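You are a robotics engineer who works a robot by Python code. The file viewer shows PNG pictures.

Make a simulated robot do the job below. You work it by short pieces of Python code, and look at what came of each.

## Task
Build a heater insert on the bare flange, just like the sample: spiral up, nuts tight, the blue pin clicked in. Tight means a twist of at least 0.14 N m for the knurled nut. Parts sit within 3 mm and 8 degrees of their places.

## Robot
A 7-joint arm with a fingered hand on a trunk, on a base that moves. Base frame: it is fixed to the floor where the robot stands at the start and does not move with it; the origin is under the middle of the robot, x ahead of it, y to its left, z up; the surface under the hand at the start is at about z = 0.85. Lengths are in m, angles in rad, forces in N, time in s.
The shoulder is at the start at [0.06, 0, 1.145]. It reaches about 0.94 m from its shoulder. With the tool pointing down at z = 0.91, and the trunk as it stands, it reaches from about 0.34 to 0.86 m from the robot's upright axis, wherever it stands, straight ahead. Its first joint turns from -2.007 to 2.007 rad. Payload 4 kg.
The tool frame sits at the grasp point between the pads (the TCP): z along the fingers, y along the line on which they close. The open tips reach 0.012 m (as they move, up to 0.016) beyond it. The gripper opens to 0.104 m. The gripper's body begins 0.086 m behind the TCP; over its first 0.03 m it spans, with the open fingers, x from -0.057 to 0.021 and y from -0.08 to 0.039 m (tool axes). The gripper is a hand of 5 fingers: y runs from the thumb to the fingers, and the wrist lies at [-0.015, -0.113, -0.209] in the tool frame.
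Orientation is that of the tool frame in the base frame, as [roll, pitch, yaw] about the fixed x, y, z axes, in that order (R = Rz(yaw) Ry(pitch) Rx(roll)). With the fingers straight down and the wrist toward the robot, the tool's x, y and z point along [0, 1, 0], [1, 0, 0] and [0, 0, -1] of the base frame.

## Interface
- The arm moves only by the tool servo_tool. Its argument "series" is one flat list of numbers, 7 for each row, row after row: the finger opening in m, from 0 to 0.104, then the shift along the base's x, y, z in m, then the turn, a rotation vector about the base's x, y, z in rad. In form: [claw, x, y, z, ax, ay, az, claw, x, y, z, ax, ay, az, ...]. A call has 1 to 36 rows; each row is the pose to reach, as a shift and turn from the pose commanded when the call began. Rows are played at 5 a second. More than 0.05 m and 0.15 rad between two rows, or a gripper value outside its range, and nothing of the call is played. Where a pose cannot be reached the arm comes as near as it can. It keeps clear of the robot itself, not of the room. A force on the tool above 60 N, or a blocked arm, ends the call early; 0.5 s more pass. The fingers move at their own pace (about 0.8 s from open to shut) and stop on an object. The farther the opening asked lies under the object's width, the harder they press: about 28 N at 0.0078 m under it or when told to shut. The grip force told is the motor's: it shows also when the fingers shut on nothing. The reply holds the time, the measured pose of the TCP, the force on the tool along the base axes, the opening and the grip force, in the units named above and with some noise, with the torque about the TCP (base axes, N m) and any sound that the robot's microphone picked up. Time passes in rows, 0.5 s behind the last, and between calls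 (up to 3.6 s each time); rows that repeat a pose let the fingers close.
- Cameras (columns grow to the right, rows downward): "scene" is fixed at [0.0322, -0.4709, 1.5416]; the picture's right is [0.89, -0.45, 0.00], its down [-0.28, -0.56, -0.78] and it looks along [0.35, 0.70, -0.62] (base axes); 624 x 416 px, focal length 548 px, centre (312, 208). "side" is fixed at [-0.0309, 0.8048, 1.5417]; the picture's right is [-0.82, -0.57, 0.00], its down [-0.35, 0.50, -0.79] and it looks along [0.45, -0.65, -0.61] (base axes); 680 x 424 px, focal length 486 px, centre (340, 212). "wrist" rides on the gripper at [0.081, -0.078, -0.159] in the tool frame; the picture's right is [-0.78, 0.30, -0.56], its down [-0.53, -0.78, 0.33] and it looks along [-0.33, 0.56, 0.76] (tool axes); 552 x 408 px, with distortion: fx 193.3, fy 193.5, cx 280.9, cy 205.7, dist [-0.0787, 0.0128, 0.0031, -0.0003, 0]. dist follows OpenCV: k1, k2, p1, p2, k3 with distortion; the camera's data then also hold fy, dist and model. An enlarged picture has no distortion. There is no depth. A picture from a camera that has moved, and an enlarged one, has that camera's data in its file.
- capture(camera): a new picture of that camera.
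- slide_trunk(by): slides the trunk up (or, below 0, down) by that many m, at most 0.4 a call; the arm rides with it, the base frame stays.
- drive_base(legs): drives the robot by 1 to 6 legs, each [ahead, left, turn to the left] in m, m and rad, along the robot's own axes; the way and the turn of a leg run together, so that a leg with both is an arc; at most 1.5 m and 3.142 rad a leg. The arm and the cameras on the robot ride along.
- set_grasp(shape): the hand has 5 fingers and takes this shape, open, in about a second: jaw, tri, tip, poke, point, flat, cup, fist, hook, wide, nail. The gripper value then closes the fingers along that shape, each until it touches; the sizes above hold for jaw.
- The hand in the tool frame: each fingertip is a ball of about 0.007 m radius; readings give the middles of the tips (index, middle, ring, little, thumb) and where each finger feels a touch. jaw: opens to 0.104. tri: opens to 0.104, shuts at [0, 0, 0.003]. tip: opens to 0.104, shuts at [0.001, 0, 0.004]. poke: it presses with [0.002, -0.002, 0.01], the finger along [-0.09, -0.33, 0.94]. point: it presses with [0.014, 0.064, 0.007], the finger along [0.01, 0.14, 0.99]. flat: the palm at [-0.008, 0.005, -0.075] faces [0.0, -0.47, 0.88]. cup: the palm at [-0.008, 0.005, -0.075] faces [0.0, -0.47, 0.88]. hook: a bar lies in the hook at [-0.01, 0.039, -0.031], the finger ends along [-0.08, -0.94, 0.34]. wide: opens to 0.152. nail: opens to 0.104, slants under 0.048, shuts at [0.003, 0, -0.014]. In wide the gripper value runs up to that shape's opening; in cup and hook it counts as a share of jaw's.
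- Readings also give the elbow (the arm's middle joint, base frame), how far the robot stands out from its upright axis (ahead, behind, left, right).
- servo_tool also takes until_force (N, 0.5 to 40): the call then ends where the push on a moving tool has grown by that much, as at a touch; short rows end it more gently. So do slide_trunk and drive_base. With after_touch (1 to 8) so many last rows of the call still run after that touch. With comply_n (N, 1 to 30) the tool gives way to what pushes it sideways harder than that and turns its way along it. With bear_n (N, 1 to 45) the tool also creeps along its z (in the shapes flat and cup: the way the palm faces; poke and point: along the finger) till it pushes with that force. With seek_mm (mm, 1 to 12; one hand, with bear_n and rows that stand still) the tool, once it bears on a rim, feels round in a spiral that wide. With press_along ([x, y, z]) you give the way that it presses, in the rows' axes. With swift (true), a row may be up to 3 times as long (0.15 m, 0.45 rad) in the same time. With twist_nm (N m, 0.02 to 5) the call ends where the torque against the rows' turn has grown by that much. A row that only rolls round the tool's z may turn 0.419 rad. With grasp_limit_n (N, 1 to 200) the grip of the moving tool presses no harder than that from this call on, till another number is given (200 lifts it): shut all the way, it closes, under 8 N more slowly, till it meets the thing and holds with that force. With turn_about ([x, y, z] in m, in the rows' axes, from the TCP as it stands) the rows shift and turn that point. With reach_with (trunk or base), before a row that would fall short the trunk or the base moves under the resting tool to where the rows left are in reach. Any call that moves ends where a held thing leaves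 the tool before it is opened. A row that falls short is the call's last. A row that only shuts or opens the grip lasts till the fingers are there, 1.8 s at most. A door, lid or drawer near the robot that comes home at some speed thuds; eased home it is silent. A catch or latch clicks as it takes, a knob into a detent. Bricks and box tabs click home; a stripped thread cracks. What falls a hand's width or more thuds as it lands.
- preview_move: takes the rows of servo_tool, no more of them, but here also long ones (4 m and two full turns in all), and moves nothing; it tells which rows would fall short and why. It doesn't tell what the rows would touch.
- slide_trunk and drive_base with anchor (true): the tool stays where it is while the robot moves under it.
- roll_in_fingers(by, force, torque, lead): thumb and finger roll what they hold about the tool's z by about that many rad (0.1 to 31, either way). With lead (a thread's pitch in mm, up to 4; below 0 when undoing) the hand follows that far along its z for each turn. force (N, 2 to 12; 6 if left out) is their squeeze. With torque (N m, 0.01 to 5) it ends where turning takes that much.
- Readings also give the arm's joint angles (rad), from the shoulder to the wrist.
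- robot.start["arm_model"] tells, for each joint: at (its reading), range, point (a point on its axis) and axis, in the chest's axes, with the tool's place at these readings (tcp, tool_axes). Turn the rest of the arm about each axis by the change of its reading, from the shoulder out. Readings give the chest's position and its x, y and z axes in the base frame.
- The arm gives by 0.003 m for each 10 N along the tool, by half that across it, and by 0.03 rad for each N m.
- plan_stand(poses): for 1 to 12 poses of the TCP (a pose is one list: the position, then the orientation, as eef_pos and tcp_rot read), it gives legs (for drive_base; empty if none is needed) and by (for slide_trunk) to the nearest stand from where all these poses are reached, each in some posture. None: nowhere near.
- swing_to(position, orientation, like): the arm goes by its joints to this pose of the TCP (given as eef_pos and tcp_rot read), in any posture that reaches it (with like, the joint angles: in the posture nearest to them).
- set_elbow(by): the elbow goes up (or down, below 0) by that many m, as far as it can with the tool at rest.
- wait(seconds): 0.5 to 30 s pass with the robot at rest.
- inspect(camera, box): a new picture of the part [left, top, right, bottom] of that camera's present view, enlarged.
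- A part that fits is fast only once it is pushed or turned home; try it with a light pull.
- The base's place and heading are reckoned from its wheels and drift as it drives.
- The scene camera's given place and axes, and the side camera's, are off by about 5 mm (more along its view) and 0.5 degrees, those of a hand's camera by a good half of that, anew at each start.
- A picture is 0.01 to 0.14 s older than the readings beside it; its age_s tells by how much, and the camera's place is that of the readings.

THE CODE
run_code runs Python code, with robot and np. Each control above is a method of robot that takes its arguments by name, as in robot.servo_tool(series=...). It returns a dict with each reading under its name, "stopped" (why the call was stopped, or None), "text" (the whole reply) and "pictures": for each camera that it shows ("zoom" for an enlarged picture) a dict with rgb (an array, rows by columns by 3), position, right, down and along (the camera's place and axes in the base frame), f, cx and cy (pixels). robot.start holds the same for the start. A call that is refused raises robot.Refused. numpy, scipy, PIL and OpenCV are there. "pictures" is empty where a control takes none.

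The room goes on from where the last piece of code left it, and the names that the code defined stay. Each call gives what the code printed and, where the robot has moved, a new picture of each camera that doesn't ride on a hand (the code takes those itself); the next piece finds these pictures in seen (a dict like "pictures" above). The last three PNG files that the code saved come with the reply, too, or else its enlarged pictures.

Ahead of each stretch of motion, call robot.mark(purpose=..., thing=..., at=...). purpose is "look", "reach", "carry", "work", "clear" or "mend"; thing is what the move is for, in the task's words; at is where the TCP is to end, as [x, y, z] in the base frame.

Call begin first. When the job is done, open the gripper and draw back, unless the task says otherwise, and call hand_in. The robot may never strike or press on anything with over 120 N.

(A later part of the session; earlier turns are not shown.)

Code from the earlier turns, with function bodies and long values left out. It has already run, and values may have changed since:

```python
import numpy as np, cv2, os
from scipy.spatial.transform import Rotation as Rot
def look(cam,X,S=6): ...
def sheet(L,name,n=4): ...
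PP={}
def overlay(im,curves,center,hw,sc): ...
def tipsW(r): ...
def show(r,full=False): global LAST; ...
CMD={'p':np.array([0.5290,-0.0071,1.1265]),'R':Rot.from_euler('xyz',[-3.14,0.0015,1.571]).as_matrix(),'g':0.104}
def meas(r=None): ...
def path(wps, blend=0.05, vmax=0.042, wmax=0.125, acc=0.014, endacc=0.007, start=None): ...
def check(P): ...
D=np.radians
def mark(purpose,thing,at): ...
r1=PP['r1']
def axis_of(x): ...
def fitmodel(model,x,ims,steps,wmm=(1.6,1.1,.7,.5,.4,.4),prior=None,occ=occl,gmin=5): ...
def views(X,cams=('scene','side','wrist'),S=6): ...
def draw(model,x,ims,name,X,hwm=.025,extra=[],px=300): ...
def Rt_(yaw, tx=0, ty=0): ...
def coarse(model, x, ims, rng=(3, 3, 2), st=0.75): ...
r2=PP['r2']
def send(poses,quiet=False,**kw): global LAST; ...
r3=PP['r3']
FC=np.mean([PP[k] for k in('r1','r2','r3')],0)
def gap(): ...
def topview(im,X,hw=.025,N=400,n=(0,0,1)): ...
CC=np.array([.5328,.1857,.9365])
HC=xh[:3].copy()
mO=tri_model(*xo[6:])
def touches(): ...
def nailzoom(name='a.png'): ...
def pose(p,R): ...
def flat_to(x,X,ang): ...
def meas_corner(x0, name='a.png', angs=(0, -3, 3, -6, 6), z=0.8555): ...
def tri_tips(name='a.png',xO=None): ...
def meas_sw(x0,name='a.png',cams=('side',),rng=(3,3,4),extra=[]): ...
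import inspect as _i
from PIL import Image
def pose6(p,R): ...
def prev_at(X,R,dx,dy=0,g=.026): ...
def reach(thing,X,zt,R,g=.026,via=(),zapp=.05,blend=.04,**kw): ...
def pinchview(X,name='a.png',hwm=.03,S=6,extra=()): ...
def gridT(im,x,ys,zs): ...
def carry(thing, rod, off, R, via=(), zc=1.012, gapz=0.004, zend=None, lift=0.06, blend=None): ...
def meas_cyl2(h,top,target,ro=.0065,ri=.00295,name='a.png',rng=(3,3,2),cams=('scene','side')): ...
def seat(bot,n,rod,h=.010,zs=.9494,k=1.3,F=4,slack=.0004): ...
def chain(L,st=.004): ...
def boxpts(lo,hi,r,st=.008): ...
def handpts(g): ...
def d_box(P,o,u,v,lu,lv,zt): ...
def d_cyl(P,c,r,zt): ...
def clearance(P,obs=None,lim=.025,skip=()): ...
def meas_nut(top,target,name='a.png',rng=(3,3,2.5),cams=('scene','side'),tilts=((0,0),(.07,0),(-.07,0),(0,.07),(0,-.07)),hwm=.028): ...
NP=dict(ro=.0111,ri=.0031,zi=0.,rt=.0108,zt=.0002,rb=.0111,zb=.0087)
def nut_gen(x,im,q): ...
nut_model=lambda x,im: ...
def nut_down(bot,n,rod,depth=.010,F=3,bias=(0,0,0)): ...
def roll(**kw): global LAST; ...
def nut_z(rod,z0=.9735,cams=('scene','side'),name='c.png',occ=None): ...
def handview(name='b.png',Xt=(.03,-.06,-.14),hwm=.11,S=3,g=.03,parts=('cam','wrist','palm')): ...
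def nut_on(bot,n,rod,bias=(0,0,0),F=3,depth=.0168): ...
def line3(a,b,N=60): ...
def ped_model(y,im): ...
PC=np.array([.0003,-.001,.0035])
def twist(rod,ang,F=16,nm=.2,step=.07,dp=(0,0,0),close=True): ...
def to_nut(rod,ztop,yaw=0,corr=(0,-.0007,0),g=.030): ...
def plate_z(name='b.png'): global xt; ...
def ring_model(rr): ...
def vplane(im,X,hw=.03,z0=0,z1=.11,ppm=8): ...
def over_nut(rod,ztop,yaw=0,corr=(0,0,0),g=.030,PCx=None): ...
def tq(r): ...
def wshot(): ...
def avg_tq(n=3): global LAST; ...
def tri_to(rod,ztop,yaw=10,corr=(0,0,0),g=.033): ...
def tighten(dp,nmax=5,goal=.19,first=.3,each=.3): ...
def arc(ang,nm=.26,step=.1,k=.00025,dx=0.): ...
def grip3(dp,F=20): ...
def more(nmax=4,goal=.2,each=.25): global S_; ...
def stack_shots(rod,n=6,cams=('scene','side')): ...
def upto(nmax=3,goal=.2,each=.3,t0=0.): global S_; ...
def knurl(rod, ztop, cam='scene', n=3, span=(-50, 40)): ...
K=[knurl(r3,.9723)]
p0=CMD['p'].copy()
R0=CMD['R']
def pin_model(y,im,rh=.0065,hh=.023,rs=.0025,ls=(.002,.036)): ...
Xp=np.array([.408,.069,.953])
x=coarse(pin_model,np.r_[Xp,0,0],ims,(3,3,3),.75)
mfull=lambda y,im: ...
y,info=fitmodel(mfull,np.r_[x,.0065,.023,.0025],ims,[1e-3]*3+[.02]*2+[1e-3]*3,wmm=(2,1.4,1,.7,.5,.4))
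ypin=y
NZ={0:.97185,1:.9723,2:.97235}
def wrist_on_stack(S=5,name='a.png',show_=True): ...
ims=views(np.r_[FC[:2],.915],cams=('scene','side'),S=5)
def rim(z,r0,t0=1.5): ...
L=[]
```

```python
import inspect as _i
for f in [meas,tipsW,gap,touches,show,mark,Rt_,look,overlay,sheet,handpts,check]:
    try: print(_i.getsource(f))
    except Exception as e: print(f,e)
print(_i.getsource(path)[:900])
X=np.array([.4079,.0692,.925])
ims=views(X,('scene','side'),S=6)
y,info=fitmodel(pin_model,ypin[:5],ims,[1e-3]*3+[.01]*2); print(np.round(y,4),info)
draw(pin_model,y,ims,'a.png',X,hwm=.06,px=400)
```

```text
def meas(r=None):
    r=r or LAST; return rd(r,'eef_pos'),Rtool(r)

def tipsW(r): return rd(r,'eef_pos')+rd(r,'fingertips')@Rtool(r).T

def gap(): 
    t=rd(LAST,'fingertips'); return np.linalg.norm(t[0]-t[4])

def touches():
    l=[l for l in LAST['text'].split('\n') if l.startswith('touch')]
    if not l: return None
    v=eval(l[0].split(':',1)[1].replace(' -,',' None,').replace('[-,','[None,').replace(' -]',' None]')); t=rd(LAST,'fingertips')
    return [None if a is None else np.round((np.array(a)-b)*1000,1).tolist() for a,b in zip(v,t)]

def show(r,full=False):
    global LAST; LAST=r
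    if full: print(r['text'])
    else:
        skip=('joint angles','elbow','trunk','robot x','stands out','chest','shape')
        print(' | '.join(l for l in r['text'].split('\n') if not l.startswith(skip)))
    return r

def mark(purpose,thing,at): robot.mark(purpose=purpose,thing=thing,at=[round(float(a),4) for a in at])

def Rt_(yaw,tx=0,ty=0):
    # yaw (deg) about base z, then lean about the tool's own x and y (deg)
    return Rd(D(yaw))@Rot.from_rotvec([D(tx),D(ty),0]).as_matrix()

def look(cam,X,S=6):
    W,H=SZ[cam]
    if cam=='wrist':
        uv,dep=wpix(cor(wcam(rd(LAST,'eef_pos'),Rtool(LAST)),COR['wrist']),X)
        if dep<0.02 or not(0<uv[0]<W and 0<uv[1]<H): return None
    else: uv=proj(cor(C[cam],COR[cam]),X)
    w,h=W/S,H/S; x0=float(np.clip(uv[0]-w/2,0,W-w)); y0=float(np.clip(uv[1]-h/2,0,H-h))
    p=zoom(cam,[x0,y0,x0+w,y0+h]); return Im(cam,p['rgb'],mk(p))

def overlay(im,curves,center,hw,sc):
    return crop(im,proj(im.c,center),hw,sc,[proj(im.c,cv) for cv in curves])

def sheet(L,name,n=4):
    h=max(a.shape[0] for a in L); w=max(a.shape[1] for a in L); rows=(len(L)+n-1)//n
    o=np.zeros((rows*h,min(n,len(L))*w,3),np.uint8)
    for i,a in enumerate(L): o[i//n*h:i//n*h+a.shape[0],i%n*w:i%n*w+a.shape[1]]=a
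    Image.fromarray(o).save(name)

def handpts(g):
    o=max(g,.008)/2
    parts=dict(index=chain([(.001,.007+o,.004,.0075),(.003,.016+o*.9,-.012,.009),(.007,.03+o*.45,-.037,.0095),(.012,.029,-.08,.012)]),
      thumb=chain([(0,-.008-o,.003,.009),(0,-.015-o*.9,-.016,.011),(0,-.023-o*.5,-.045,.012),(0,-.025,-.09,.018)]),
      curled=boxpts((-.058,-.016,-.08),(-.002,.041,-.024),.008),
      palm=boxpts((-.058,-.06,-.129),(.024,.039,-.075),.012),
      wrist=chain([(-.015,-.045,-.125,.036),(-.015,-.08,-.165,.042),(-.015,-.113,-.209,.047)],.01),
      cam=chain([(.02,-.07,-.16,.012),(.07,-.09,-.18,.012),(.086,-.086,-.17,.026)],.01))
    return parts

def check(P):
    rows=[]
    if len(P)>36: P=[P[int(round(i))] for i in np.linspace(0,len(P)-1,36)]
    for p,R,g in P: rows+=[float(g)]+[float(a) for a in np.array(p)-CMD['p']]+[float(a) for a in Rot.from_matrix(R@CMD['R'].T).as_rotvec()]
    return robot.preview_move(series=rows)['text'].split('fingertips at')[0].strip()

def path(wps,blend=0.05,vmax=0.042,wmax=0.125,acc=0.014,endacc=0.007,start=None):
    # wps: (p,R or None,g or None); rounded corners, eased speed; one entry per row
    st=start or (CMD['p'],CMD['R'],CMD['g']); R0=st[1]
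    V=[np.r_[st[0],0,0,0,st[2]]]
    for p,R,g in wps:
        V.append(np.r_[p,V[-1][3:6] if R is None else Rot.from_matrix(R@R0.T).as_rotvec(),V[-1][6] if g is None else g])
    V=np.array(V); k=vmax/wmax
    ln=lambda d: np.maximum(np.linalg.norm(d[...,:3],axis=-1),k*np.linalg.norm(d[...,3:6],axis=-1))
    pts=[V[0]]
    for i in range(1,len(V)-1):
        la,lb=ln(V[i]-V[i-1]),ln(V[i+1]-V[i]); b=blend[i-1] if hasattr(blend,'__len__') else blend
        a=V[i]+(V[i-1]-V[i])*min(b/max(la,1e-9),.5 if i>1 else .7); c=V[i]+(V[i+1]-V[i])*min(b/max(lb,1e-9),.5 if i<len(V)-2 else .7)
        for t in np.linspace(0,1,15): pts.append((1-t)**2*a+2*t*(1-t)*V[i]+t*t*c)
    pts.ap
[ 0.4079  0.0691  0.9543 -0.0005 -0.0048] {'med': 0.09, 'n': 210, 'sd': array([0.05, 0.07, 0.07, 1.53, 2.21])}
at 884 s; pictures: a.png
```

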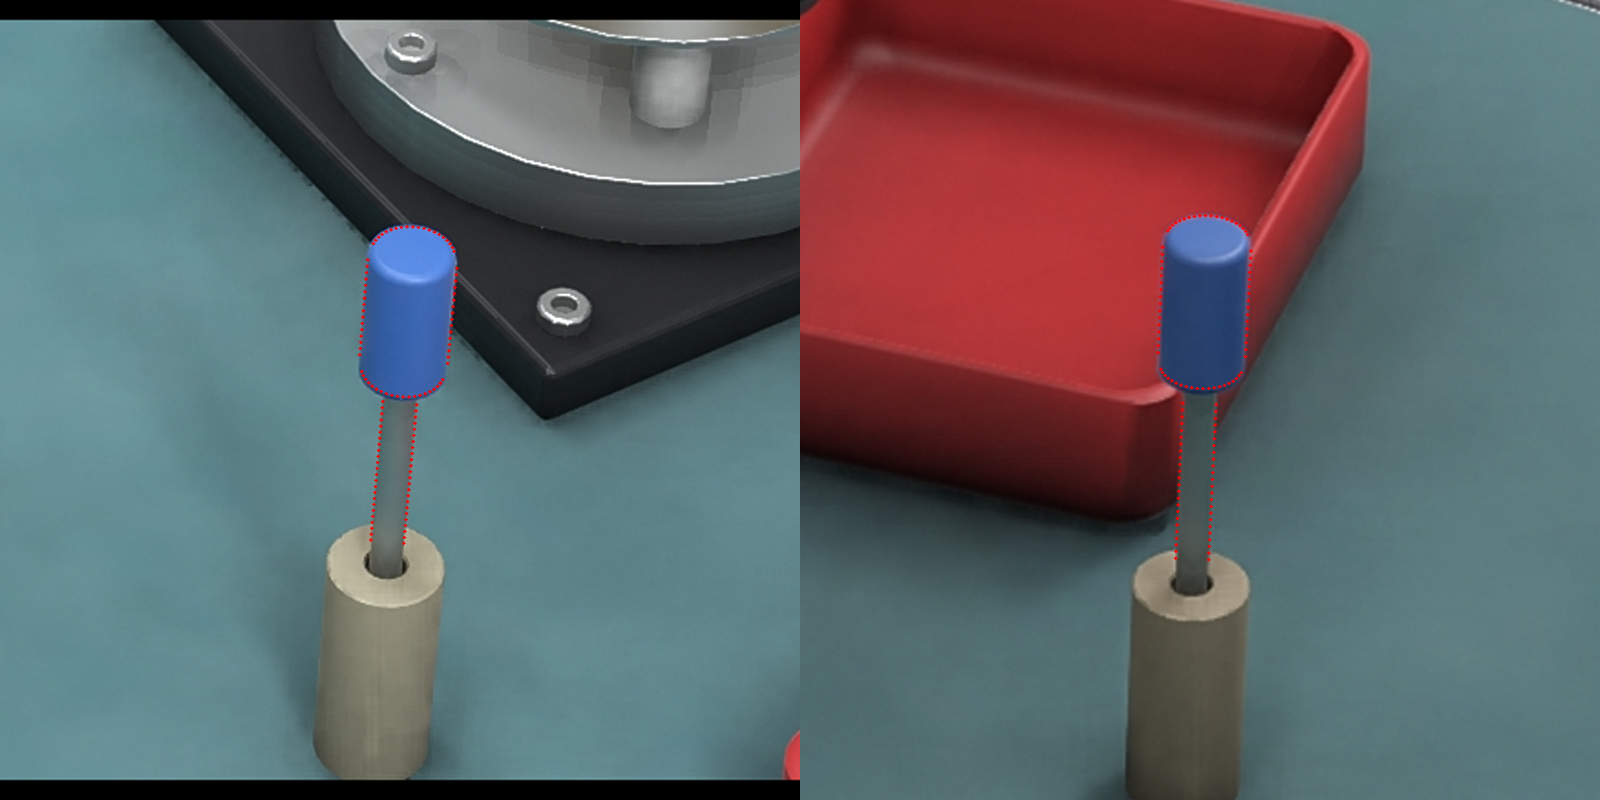

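```python
print(PP if len(str(PP))<1500 else str(PP)[:1500])
ims=views(np.r_[FC[:2],.935],('scene','side'),S=4)
L=[overlay(im,[],np.r_[FC[:2],.935],im.c['f']*.075/np.linalg.norm(im.c['p']-np.r_[FC[:2],.935]),400/(im.c['f']*.075/np.linalg.norm(im.c['p']-np.r_[FC[:2],.935]))) for im in ims]
sheet(L,'a.png',2)
Xs=np.array([.735,.04,1.14])
ims=views(Xs,('scene','side'),S=4)
L=[overlay(im,[],Xs,im.c['f']*.08/np.linalg.norm(im.c['p']-Xs),400/(im.c['f']*.08/np.linalg.norm(im.c['p']-Xs))) for im in ims]
sheet(L,'b.png',2)
```

```text
{'heater': array([0.5324, 0.185 , 0.9443]), 'w1': array([0.2742, 0.3286, 0.8722]), 'w2': array([0.5227, 0.4178, 0.8723]), 'w3': array([0.3239, 0.0639, 0.8723]), 'pA': array([0.3234, 0.2518, 0.8643]), 'pB': array([0.4159, 0.3174, 0.8643]), 'pC': array([0.5309, 0.3297, 0.8643]), 'pD': array([0.3992, 0.2039, 0.8643]), 'pE': array([0.3245, 0.1326, 0.8643]), 'pF': array([0.7846, 0.2051, 0.8643]), 'gA': array([0.3762, 0.1227, 0.8603]), 'gB': array([0.6483, 0.3507, 0.8603]), 'gC': array([0.6445, 0.1388, 0.8604]), 'nA': array([0.4287, 0.1368, 0.8644]), 'nB': array([0.6631, 0.047 , 0.8644]), 'nC': array([ 0.6732, -0.0915,  0.8645]), 'o1': array([ 0.3463, -0.0211,  0.8556]), 'o2': array([ 0.3865, -0.0687,  0.8556]), 'o3': array([ 0.3252, -0.0797,  0.8556]), 's1': array([0.3745, 0.447 , 0.8544]), 's2': array([0.4364, 0.4457, 0.8616]), 's3': array([0.4043, 0.3923, 0.8577]), 'go1': array([0.7661, 0.4167, 0.8524]), 'go2': array([0.7136, 0.3832, 0.8524]), 'go3': array([0.7689, 0.3545, 0.8524]), 'c1': array([0.7084, 0.2649, 0.8566]), 'c2': array([0.6506, 0.2419, 0.8566]), 'c3': array([0.6995, 0.2033, 0.8566]), 'c0': array([0.6861, 0.2367, 0.8566]), 'f0': array([0.5325, 0.1852, 0.8764]), 'r1': array([0.5131, 0.2156, 0.9766]), 'r2': array([0.5685, 0.187 , 0.9766]),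 'r3': array([0.516 , 0.1533, 0.9766]), 'sn1': array([0.7197, 0.0754, 1.1822]), 'sn2': array([0.7751, 0.0468, 1.1822]), 'sn3': array([0.7227, 0.0131, 1.1822])}
at 884 s; pictures: a.png, b.png
```

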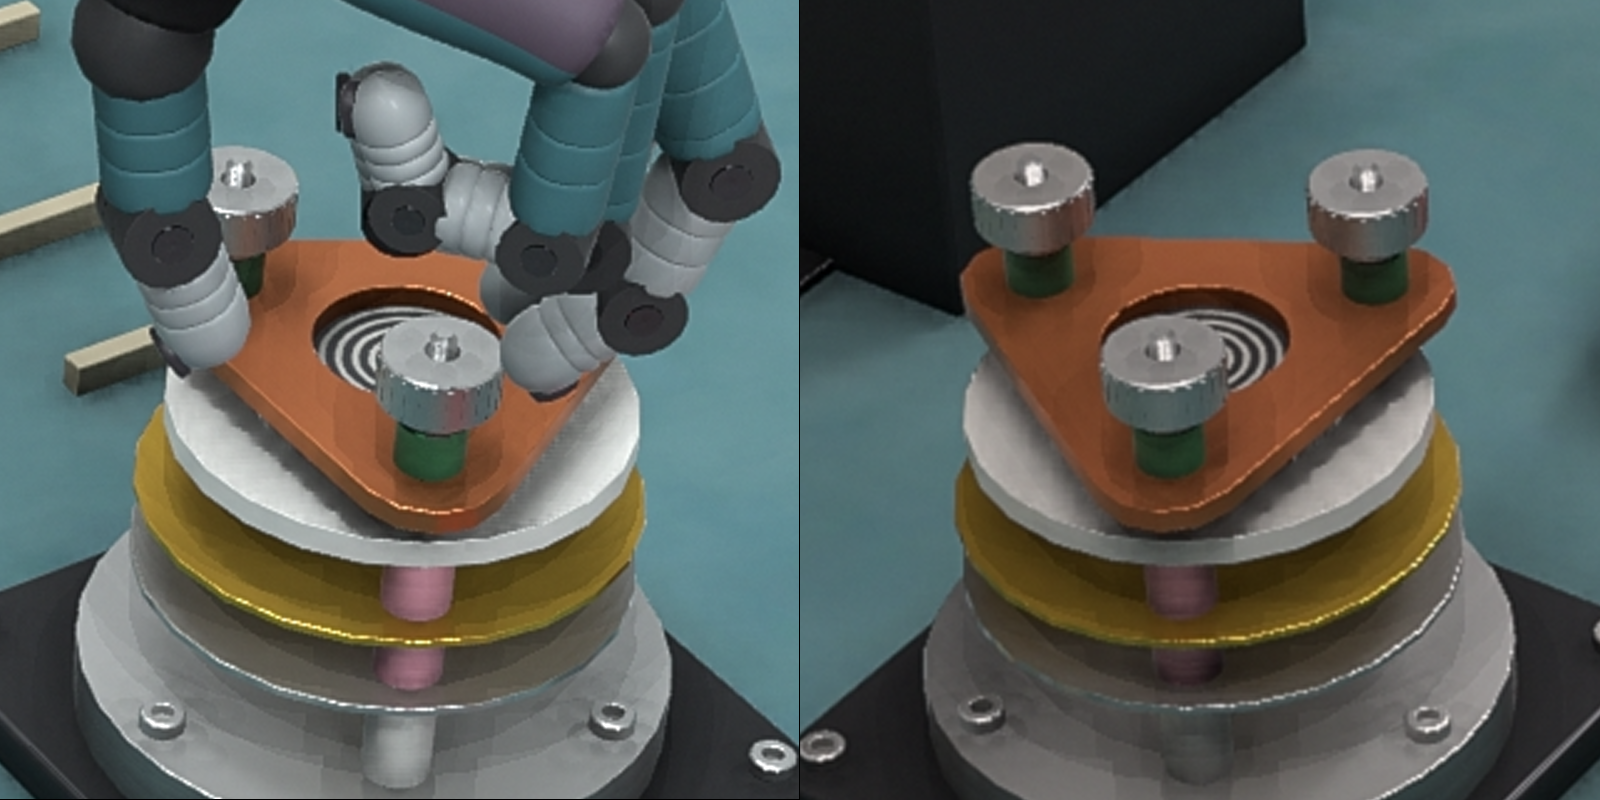

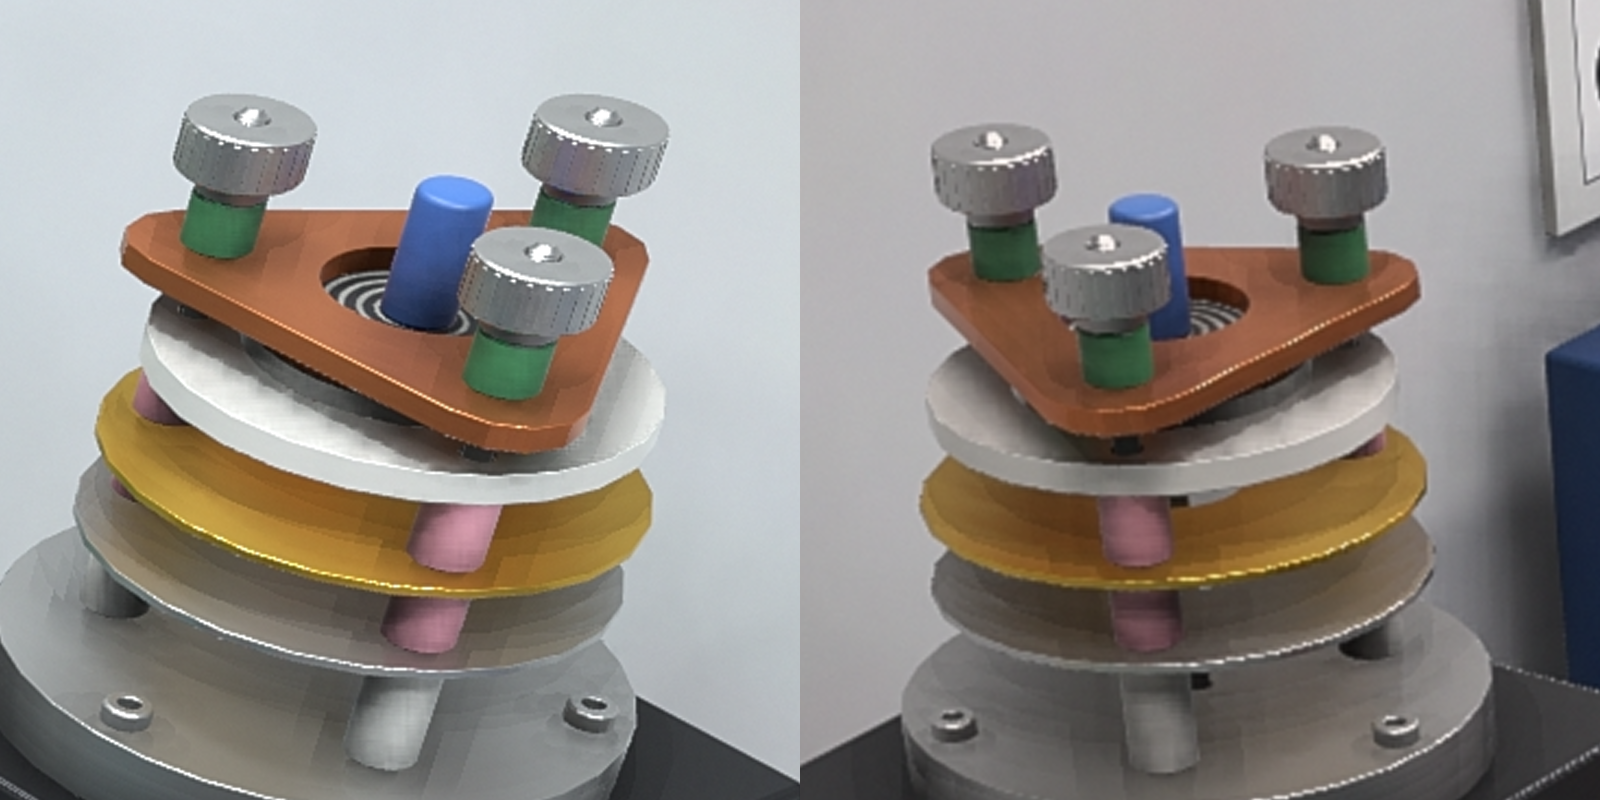

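```python
ypin5=y.copy()
Rp=Rt_(-25)
Xp=np.r_[y[:2],y[2]-.007]
tgt=Xp-Rp@PC
mark('reach','blue pin',tgt)
LAST=robot.set_grasp(shape='tip'); CMD['g']=.104; show(LAST)
P=path([(tgt+[0,0,.04],Rp,.03),(tgt,Rp,.027)],blend=.03)
print(check(P),len(P)); print(clearance(P))
r=send(P+[P[-1]],grasp_limit_n=10)
T=tipsW(LAST); print(np.round(T[[0,4]],4),np.round((T[0]+T[4])/2,4),gap())
pinchview(Xp,'a.png',hwm=.03)
```

```text
time_s: 884.9 | eef_pos: [0.4715, 0.1151, 1.0225] | tcp_rot: [-3.138, 0.003, 1.132] | wrist_force: [-0.3, 1.3, -0.1] | wrist_torque: [-0.04, 0.01, 0.01] | gripper_width: 0.0928 | grasp_force: 0.0 | fingertips: [[0.0007, 0.058, 0.0017], [-0.0085, -0.0028, -0.0449], [-0.0251, -0.0073, -0.0553], [-0.0365, -0.0073, -0.0609], [-0.0007, -0.0589, 0.0019]]
every row is in reach 7
{('thumb', 'pin'): (np.float64(5.1), 6), ('index', 'pin'): (np.float64(7.4), 6), ('curled', 'pin'): (np.float64(22.0), 6)}
time_s: 887.3 | eef_pos: [0.4091, 0.0676, 0.9503] | tcp_rot: [-3.138, 0.003, 1.132] | wrist_force: [-0.7, -0.1, -0.8] | wrist_torque: [-0.01, 0.01, -0.02] | gripper_width: 0.0276 | grasp_force: 0.1 | fingertips: [[0.0002, 0.0197, 0.004], [-0.0076, -0.0027, -0.0471], [-0.0251, -0.0073, -0.0553], [-0.0362, -0.0081, -0.0616], [-0.0006, -0.0222, 0.0029]] | joints allow a turn about the tool's z of: [3.316, -6.283]
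[[0.427  0.0594 0.9462]
 [0.3887 0.0765 0.9475]] [0.4079 0.0679 0.9469] 0.04192207055955133
at 887 s; pictures: scene, side, a.png
```

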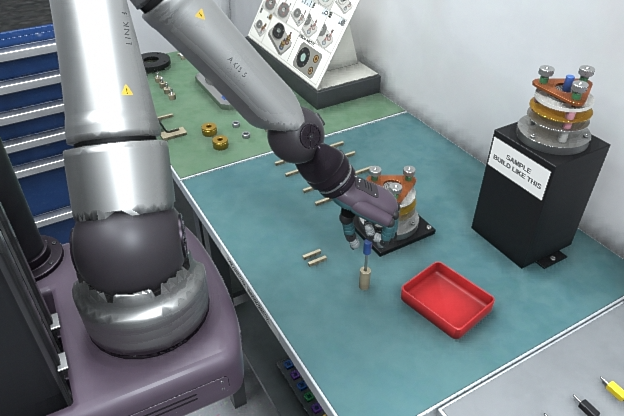

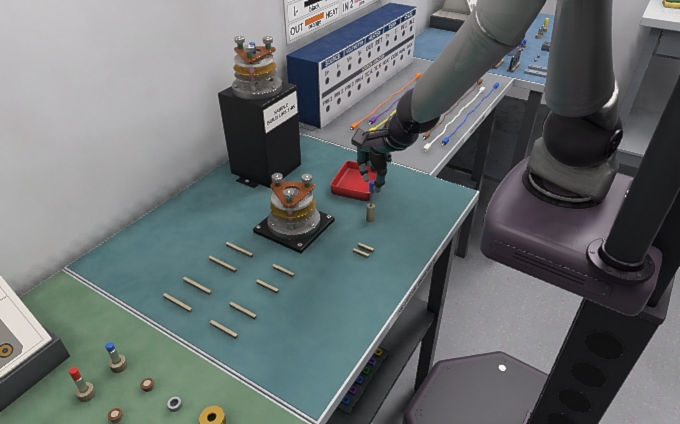

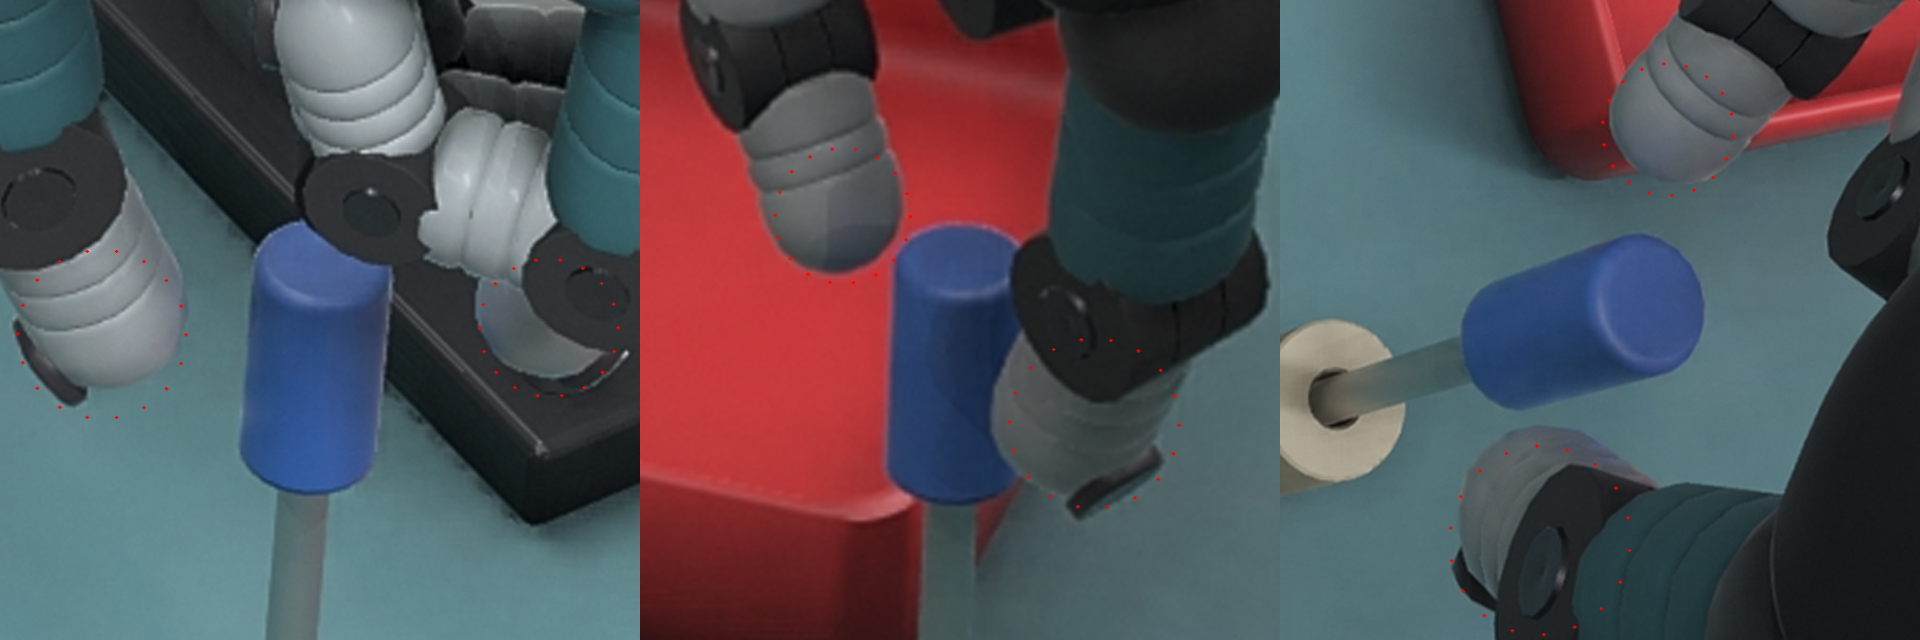

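```python
mark('reach','blue pin',CMD['p'])
r=send([(CMD['p'],Rp,0)]*2,grasp_limit_n=11)
T=tipsW(LAST); print(np.round(T[[0,4]],4),np.round((T[0]+T[4])/2,4),gap(),touches())
ims=views(np.array([.4079,.0692,.925]),('scene','side'),S=6)
y,info=fitmodel(pin_model,ypin5,ims,[1e-3]*3+[.01]*2); print(np.round(y,4),info)
draw(pin_model,y,ims,'b.png',np.array([.4079,.0692,.925]),hwm=.05,px=400)
pinchview(Xp,'a.png',hwm=.03)
```

```text
time_s: 888.9 | eef_pos: [0.4092, 0.0676, 0.9503] | tcp_rot: [-3.138, 0.003, 1.132] | wrist_force: [1.4, -0.2, 1.0] | mean force: [0.25, 0.29, 0.1] | wrist_torque: [-0.03, 0.0, -0.03] | gripper_width: 0.0097 | grasp_force: 10.7 | fingertips: [[0.0023, 0.0101, 0.0037], [-0.0082, -0.0031, -0.0519], [-0.0256, -0.0077, -0.0601], [-0.0359, -0.0071, -0.0663], [0.0006, -0.0115, 0.0018]] | touch: [[0.0021, 0.0069, 0.0044], -, -, -, [0.0004, -0.007, 0.0019]] | joints allow a turn about the tool's z of: [3.316, -6.283]
[[0.4193 0.0654 0.9466]
 [0.399  0.073  0.9485]] [0.4092 0.0692 0.9475] 0.021749942528659704 [[-0.2, -3.2, 0.7], None, None, None, [-0.2, 4.5, 0.1]]
[ 0.4092  0.0698  0.954   0.0144 -0.0015] {'med': 0.089, 'n': 160, 'sd': array([0.08, 0.09, 0.07, 2.07, 2.69])}
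at 889 s; pictures: scene, side, b.png, a.png
```

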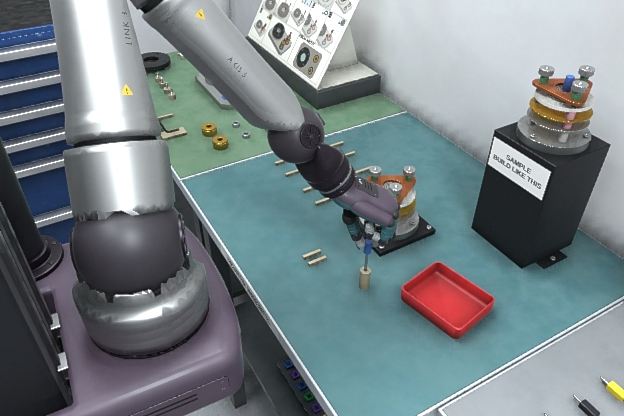

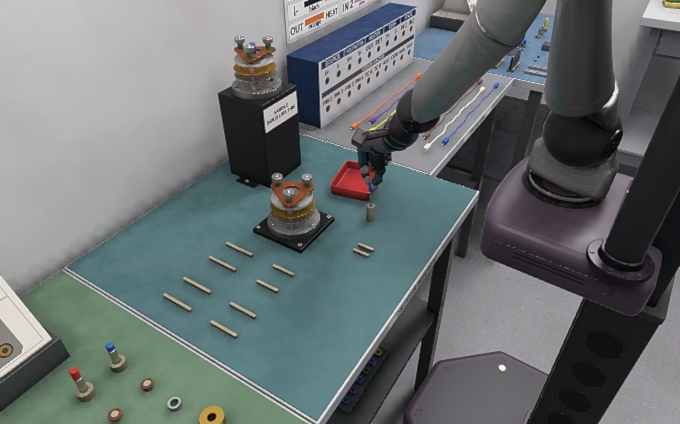

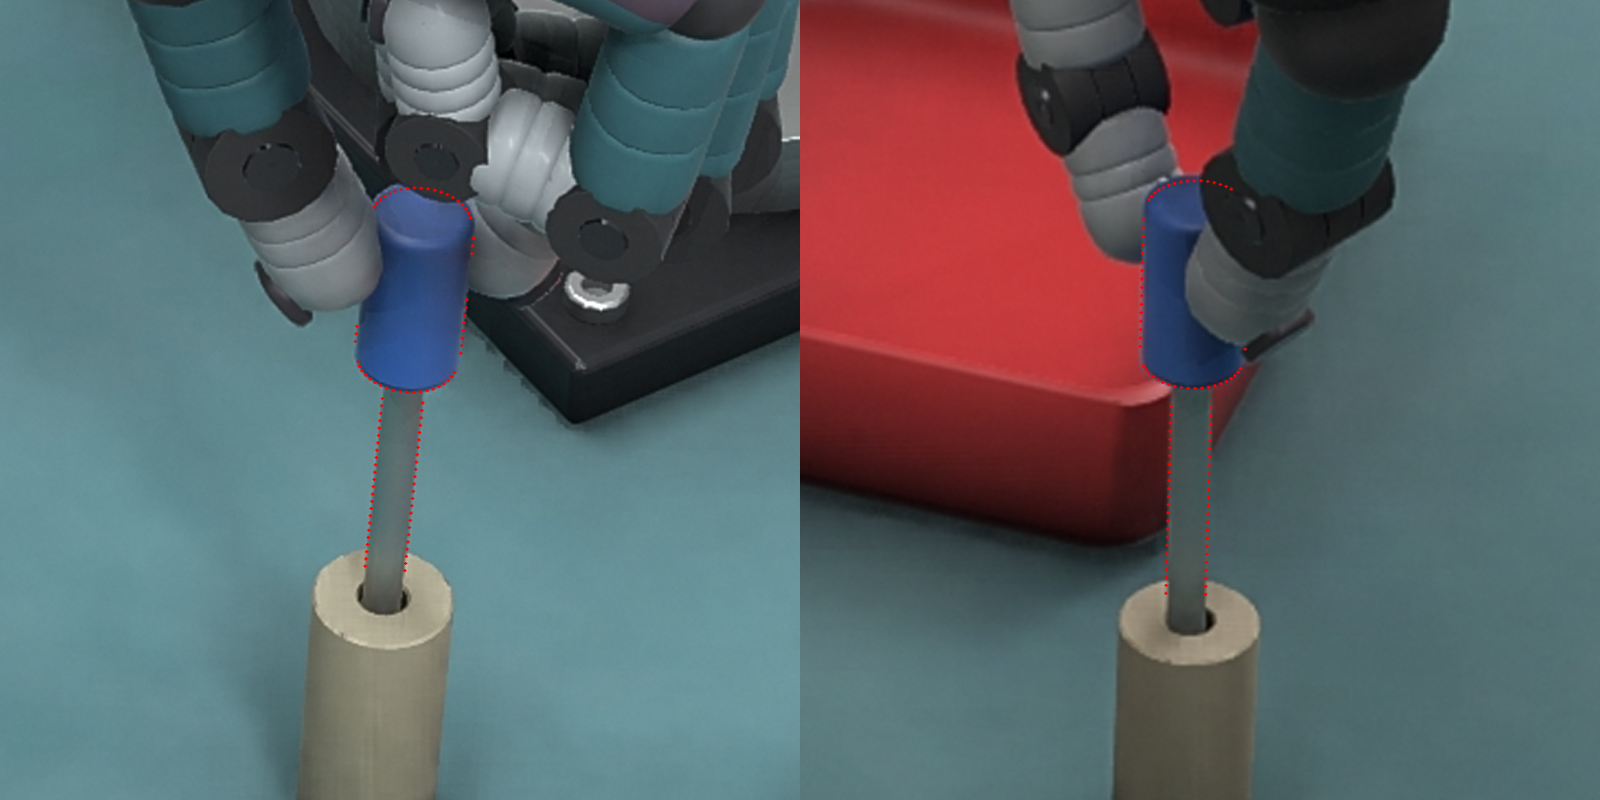

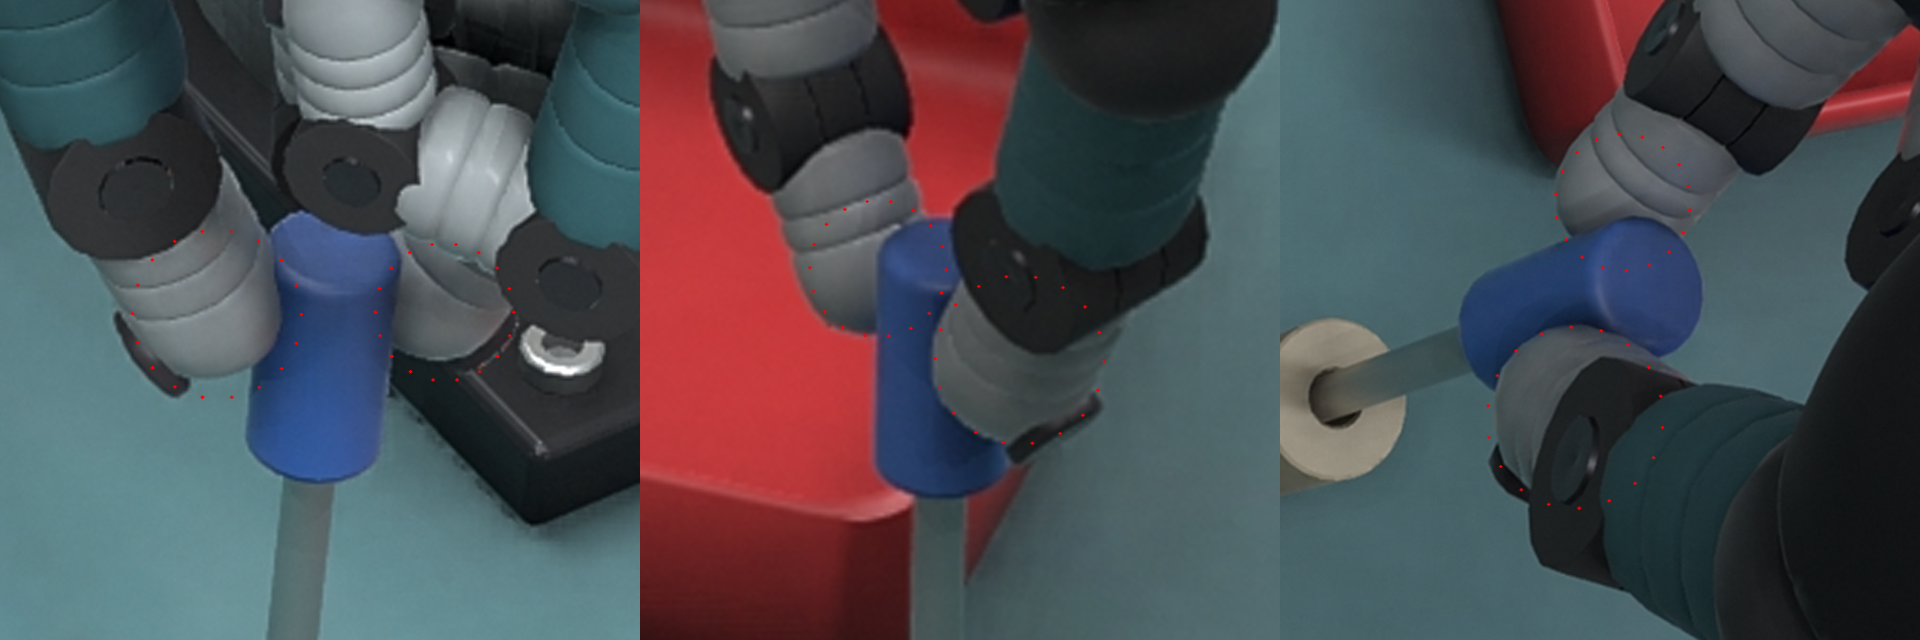

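```python
HH=np.array([.5333,.1845,.9434])
offH=Rp.T@(y[:3]-CMD['p']); print(offH)
p0=CMD['p'].copy()
hov=np.r_[HH[:2],0]-Rp@offH; hov[2]=1.078
P=path([(p0+[0,0,.025],None,0)],vmax=.015,acc=.006,endacc=1)
P=[(p0+[0,0,dz],Rp,0) for dz in (.004,.012,.025,.042)]
P2=path([(p0+[0,0,.147],None,0),(np.r_[hov[:2],1.098],None,0),(hov,None,0)],blend=[.06,.012],start=P[-1],acc=.1)
P=P+P2
print(check(P),len(P)); print(clearance(P,skip=[(k,'pin') for k in('thumb','index','curled')]))
print(np.round([p for p,_,_ in P],3))
# tip clearance to nut r3, on the assumption of the longest pin
print([round(float(np.hypot(*(p[:2]-r3[:2]))*1000)) for p,_,_ in P],[round(float(p[2]-.101),3) for p,_,_ in P])
```

```text
[ 0.0015 -0.0002 -0.0032]
every row is in reach 14
{}
[[0.409 0.068 0.955]
 [0.409 0.068 0.963]
 [0.409 0.068 0.976]
 [0.409 0.068 0.993]
 [0.409 0.068 1.025]
 [0.412 0.071 1.064]
 [0.43  0.088 1.092]
 [0.459 0.115 1.098]
 [0.484 0.138 1.098]
 [0.505 0.158 1.098]
 [0.522 0.173 1.098]
 [0.532 0.182 1.092]
 [0.533 0.183 1.082]
 [0.533 0.183 1.078]]
[137, 137, 137, 137, 137, 133, 108, 69, 35, 12, 20, 33, 34, 34] [0.854, 0.862, 0.875, 0.892, 0.924, 0.963, 0.991, 0.997, 0.997, 0.997, 0.997, 0.991, 0.981, 0.977]
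at 889 s; pictures: scene, side
```

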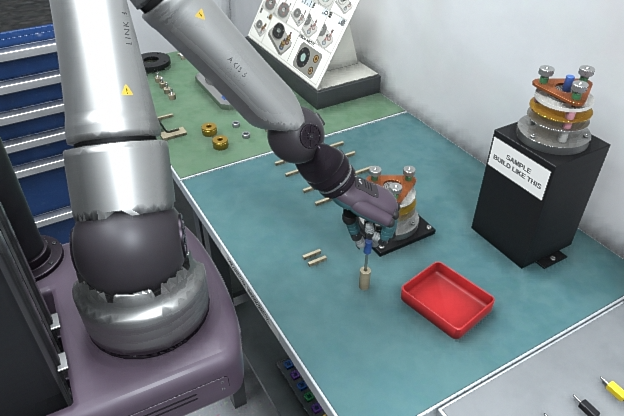

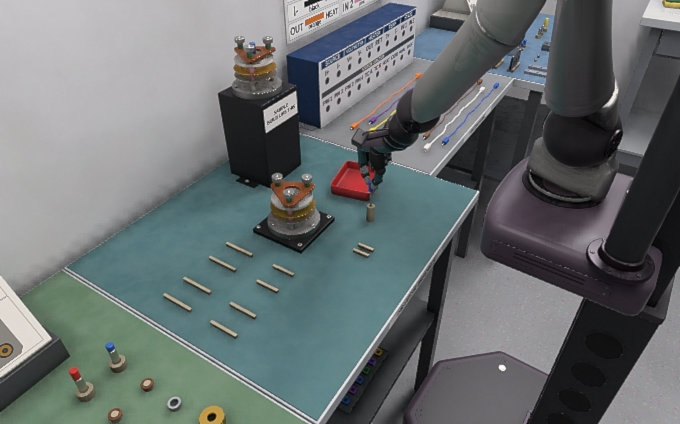

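```python
mark('carry','blue pin',np.r_[hov[:2],.965])
r=send(P+[P[-1]])
print(gap(),touches())
Xc=np.r_[HH[:2],1.025]
ims=views(Xc,('scene','side'),S=4)
y0=np.r_[CMD['p']+Rp@offH,0,0]
y=coarse(pin_model,y0,ims,(4,4,3),.5) if True else y0
y,info=fitmodel(pin_model,y,ims,[1e-3]*3+[.01]*2); print(np.round(y,4),info)
draw(pin_model,y,ims,'a.png',Xc,hwm=.08,px=450)
```

```text
time_s: 893.3 | eef_pos: [0.5356, 0.1817, 1.0784] | tcp_rot: [-3.138, 0.003, 1.132] | wrist_force: [0.2, 0.1, 0.4] | wrist_torque: [-0.03, 0.0, 0.04] | gripper_width: 0.0098 | grasp_force: 10.8 | fingertips: [[0.001, 0.0099, 0.0038], [-0.0086, -0.0012, -0.0587], [-0.025, -0.004, -0.0657], [-0.0373, -0.0058, -0.0694], [0.001, -0.0122, 0.0019]] | touch: [[0.0013, 0.0059, 0.0043], -, -, -, [0.0008, -0.0074, 0.0036]] | joints allow a turn about the tool's z of: [2.094, -3.665]
0.02218152384305461 [[0.3, -4.0, 0.5], None, None, None, [-0.2, 4.8, 1.7]]
[ 0.5341  0.1835  1.0809  0.0328 -0.0067] {'med': 0.121, 'n': 166, 'sd': array([0.09, 0.1 , 0.09, 2.22, 2.52])}
at 893 s; pictures: scene, side, a.png
```

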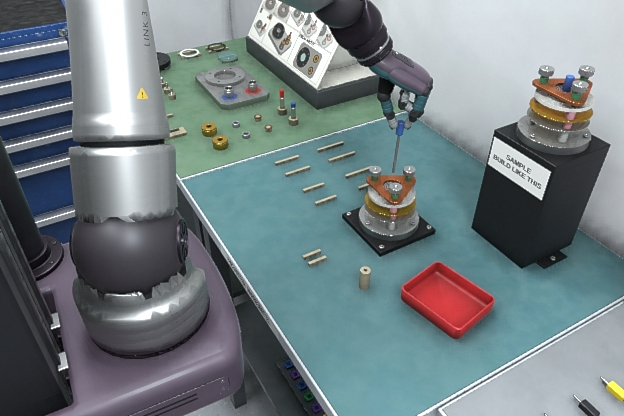

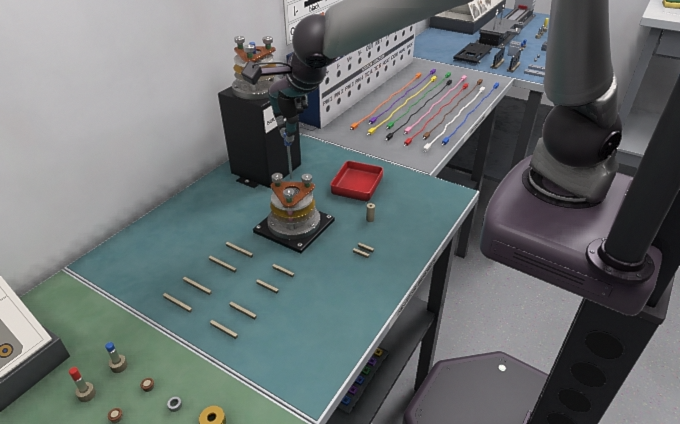

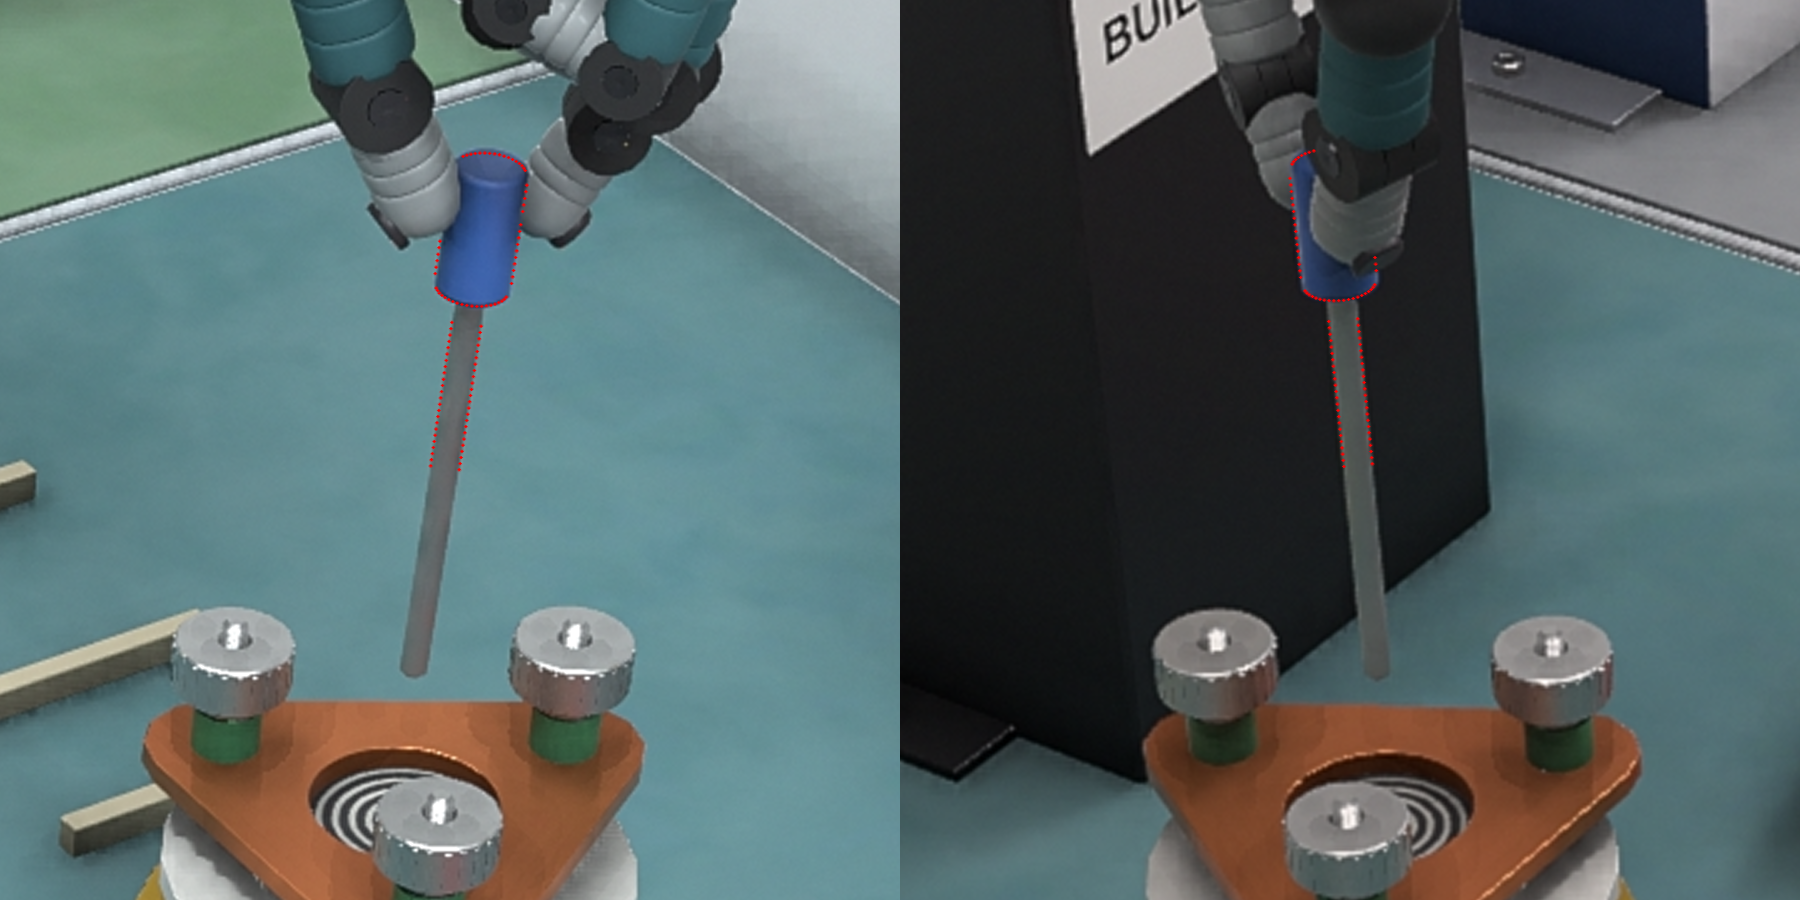

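```python
def pinfull(L,hh=.0243,zmin=None):
    def m(y,im):
        P_,T_=pin_model(y,im,hh=hh,ls=(.001,L-hh-.002))
        X=y[:3]; n=axis_of(y); v=im.c['p']-X; v-=n*(v@n); v/=np.linalg.norm(v); s_=np.cross(n,v)
        hs=np.linspace(hh+.008,L-.002,50)
        P_=np.vstack([P_]+[X+sg*.0025*s_-np.outer(hs,n) for sg in(1,-1)]); T_=np.vstack([T_,np.tile(n,(100,1))])
        return P_,T_
    return m
ims=views(Xc+[0,0,.005],('scene','side'),S=5)+views(Xc+[0,0,.005],('scene','side'),S=5)
y,info=fitmodel(pinfull(.102),y,ims,[1e-3]*3+[.01]*2,wmm=(.8,.6,.4,.3,.3)); print(np.round(y,5),info)
n=axis_of(y); print('axis',n)
L=[]
for im in views(y[:3]-.1*n,S=6):
    X=y[:3]-.1*n; hw=im.c['f']*.012/np.linalg.norm(im.c['p']-X)
    L.append(overlay(im,[pinfull(.102)(y,im)[0][-100:],np.array([y[:3]-l*n for l in(.1,.101,.102,.103,.104,.105)])],X,hw,300/hw))
sheet(L,'a.png',3)
iw=look('wrist',np.r_[FC[:2],.99],S=2); Image.fromarray(iw.rgb.astype(np.uint8)).save('b.png')
```

```text
[ 0.5341  0.1832  1.0819  0.0316 -0.0131] {'med': 0.092, 'n': 770, 'sd': array([0.04, 0.05, 0.04, 0.67, 0.75])}
axis [ 0.0316 -0.013   0.9994]
at 893 s; pictures: a.png, b.png
```

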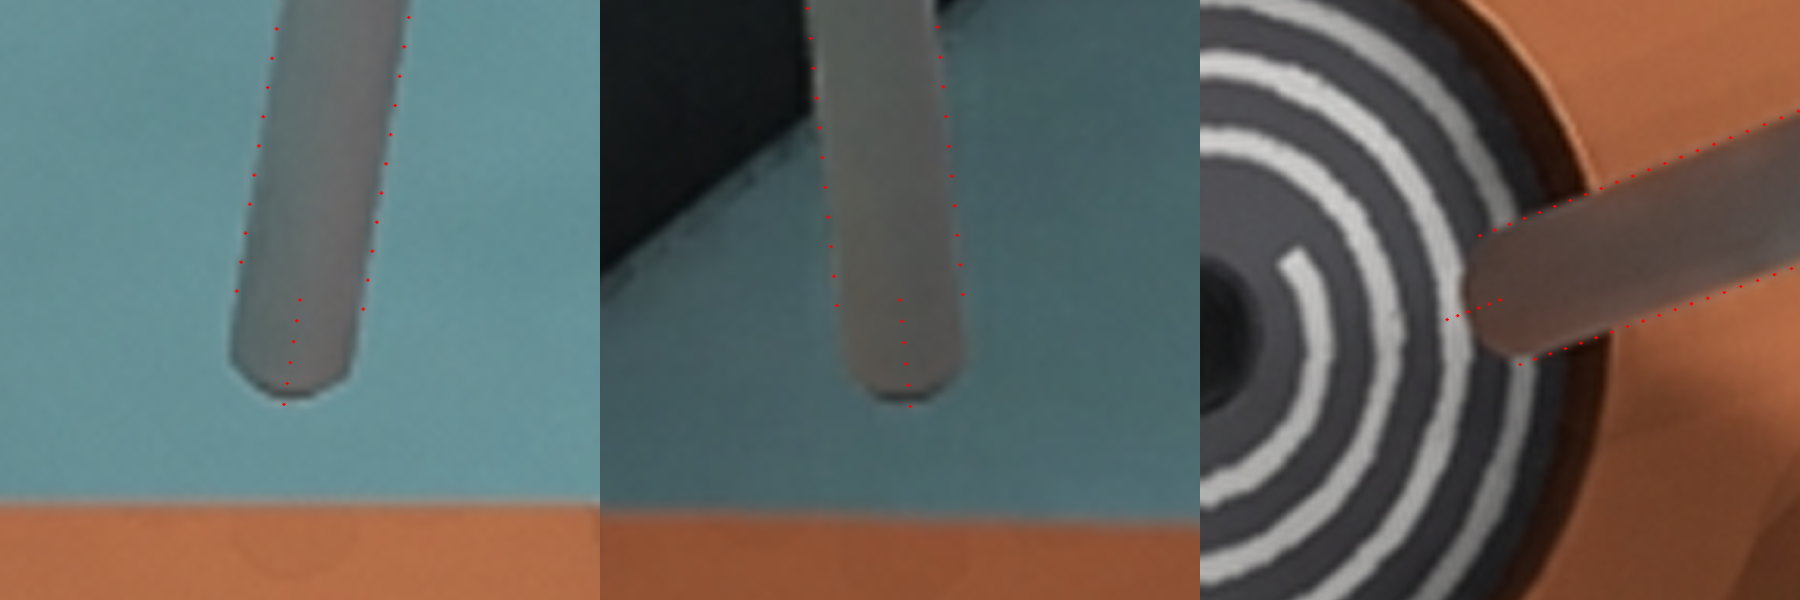

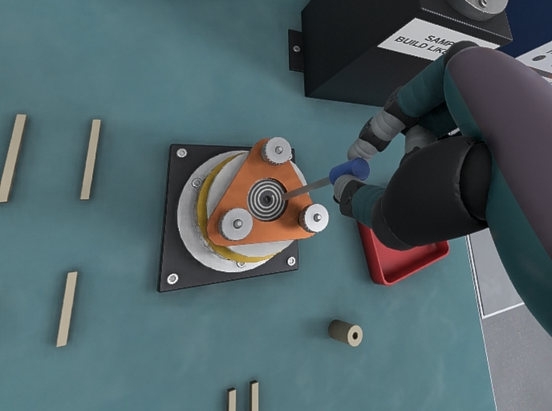

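```python
u=wrist_on_stack(S=5,name='a.png')
iw=look('wrist',HH,S=16)
a=iw.rgb.astype(float); a=np.clip((a/255)**.55*255,0,255).astype(np.uint8); Image.fromarray(a).resize((a.shape[1]*2,a.shape[0]*2),Image.BICUBIC).save('b.png'); print(iw.c['p'])
```

```text
[ 0.61 -2.02 -0.6  -2.26 -2.99 -1.73] 0.154 314
hole [533.3  184.56   3.27] 0.043 40
[0.5006 0.2902 1.2391]
at 893 s; pictures: a.png, b.png
```

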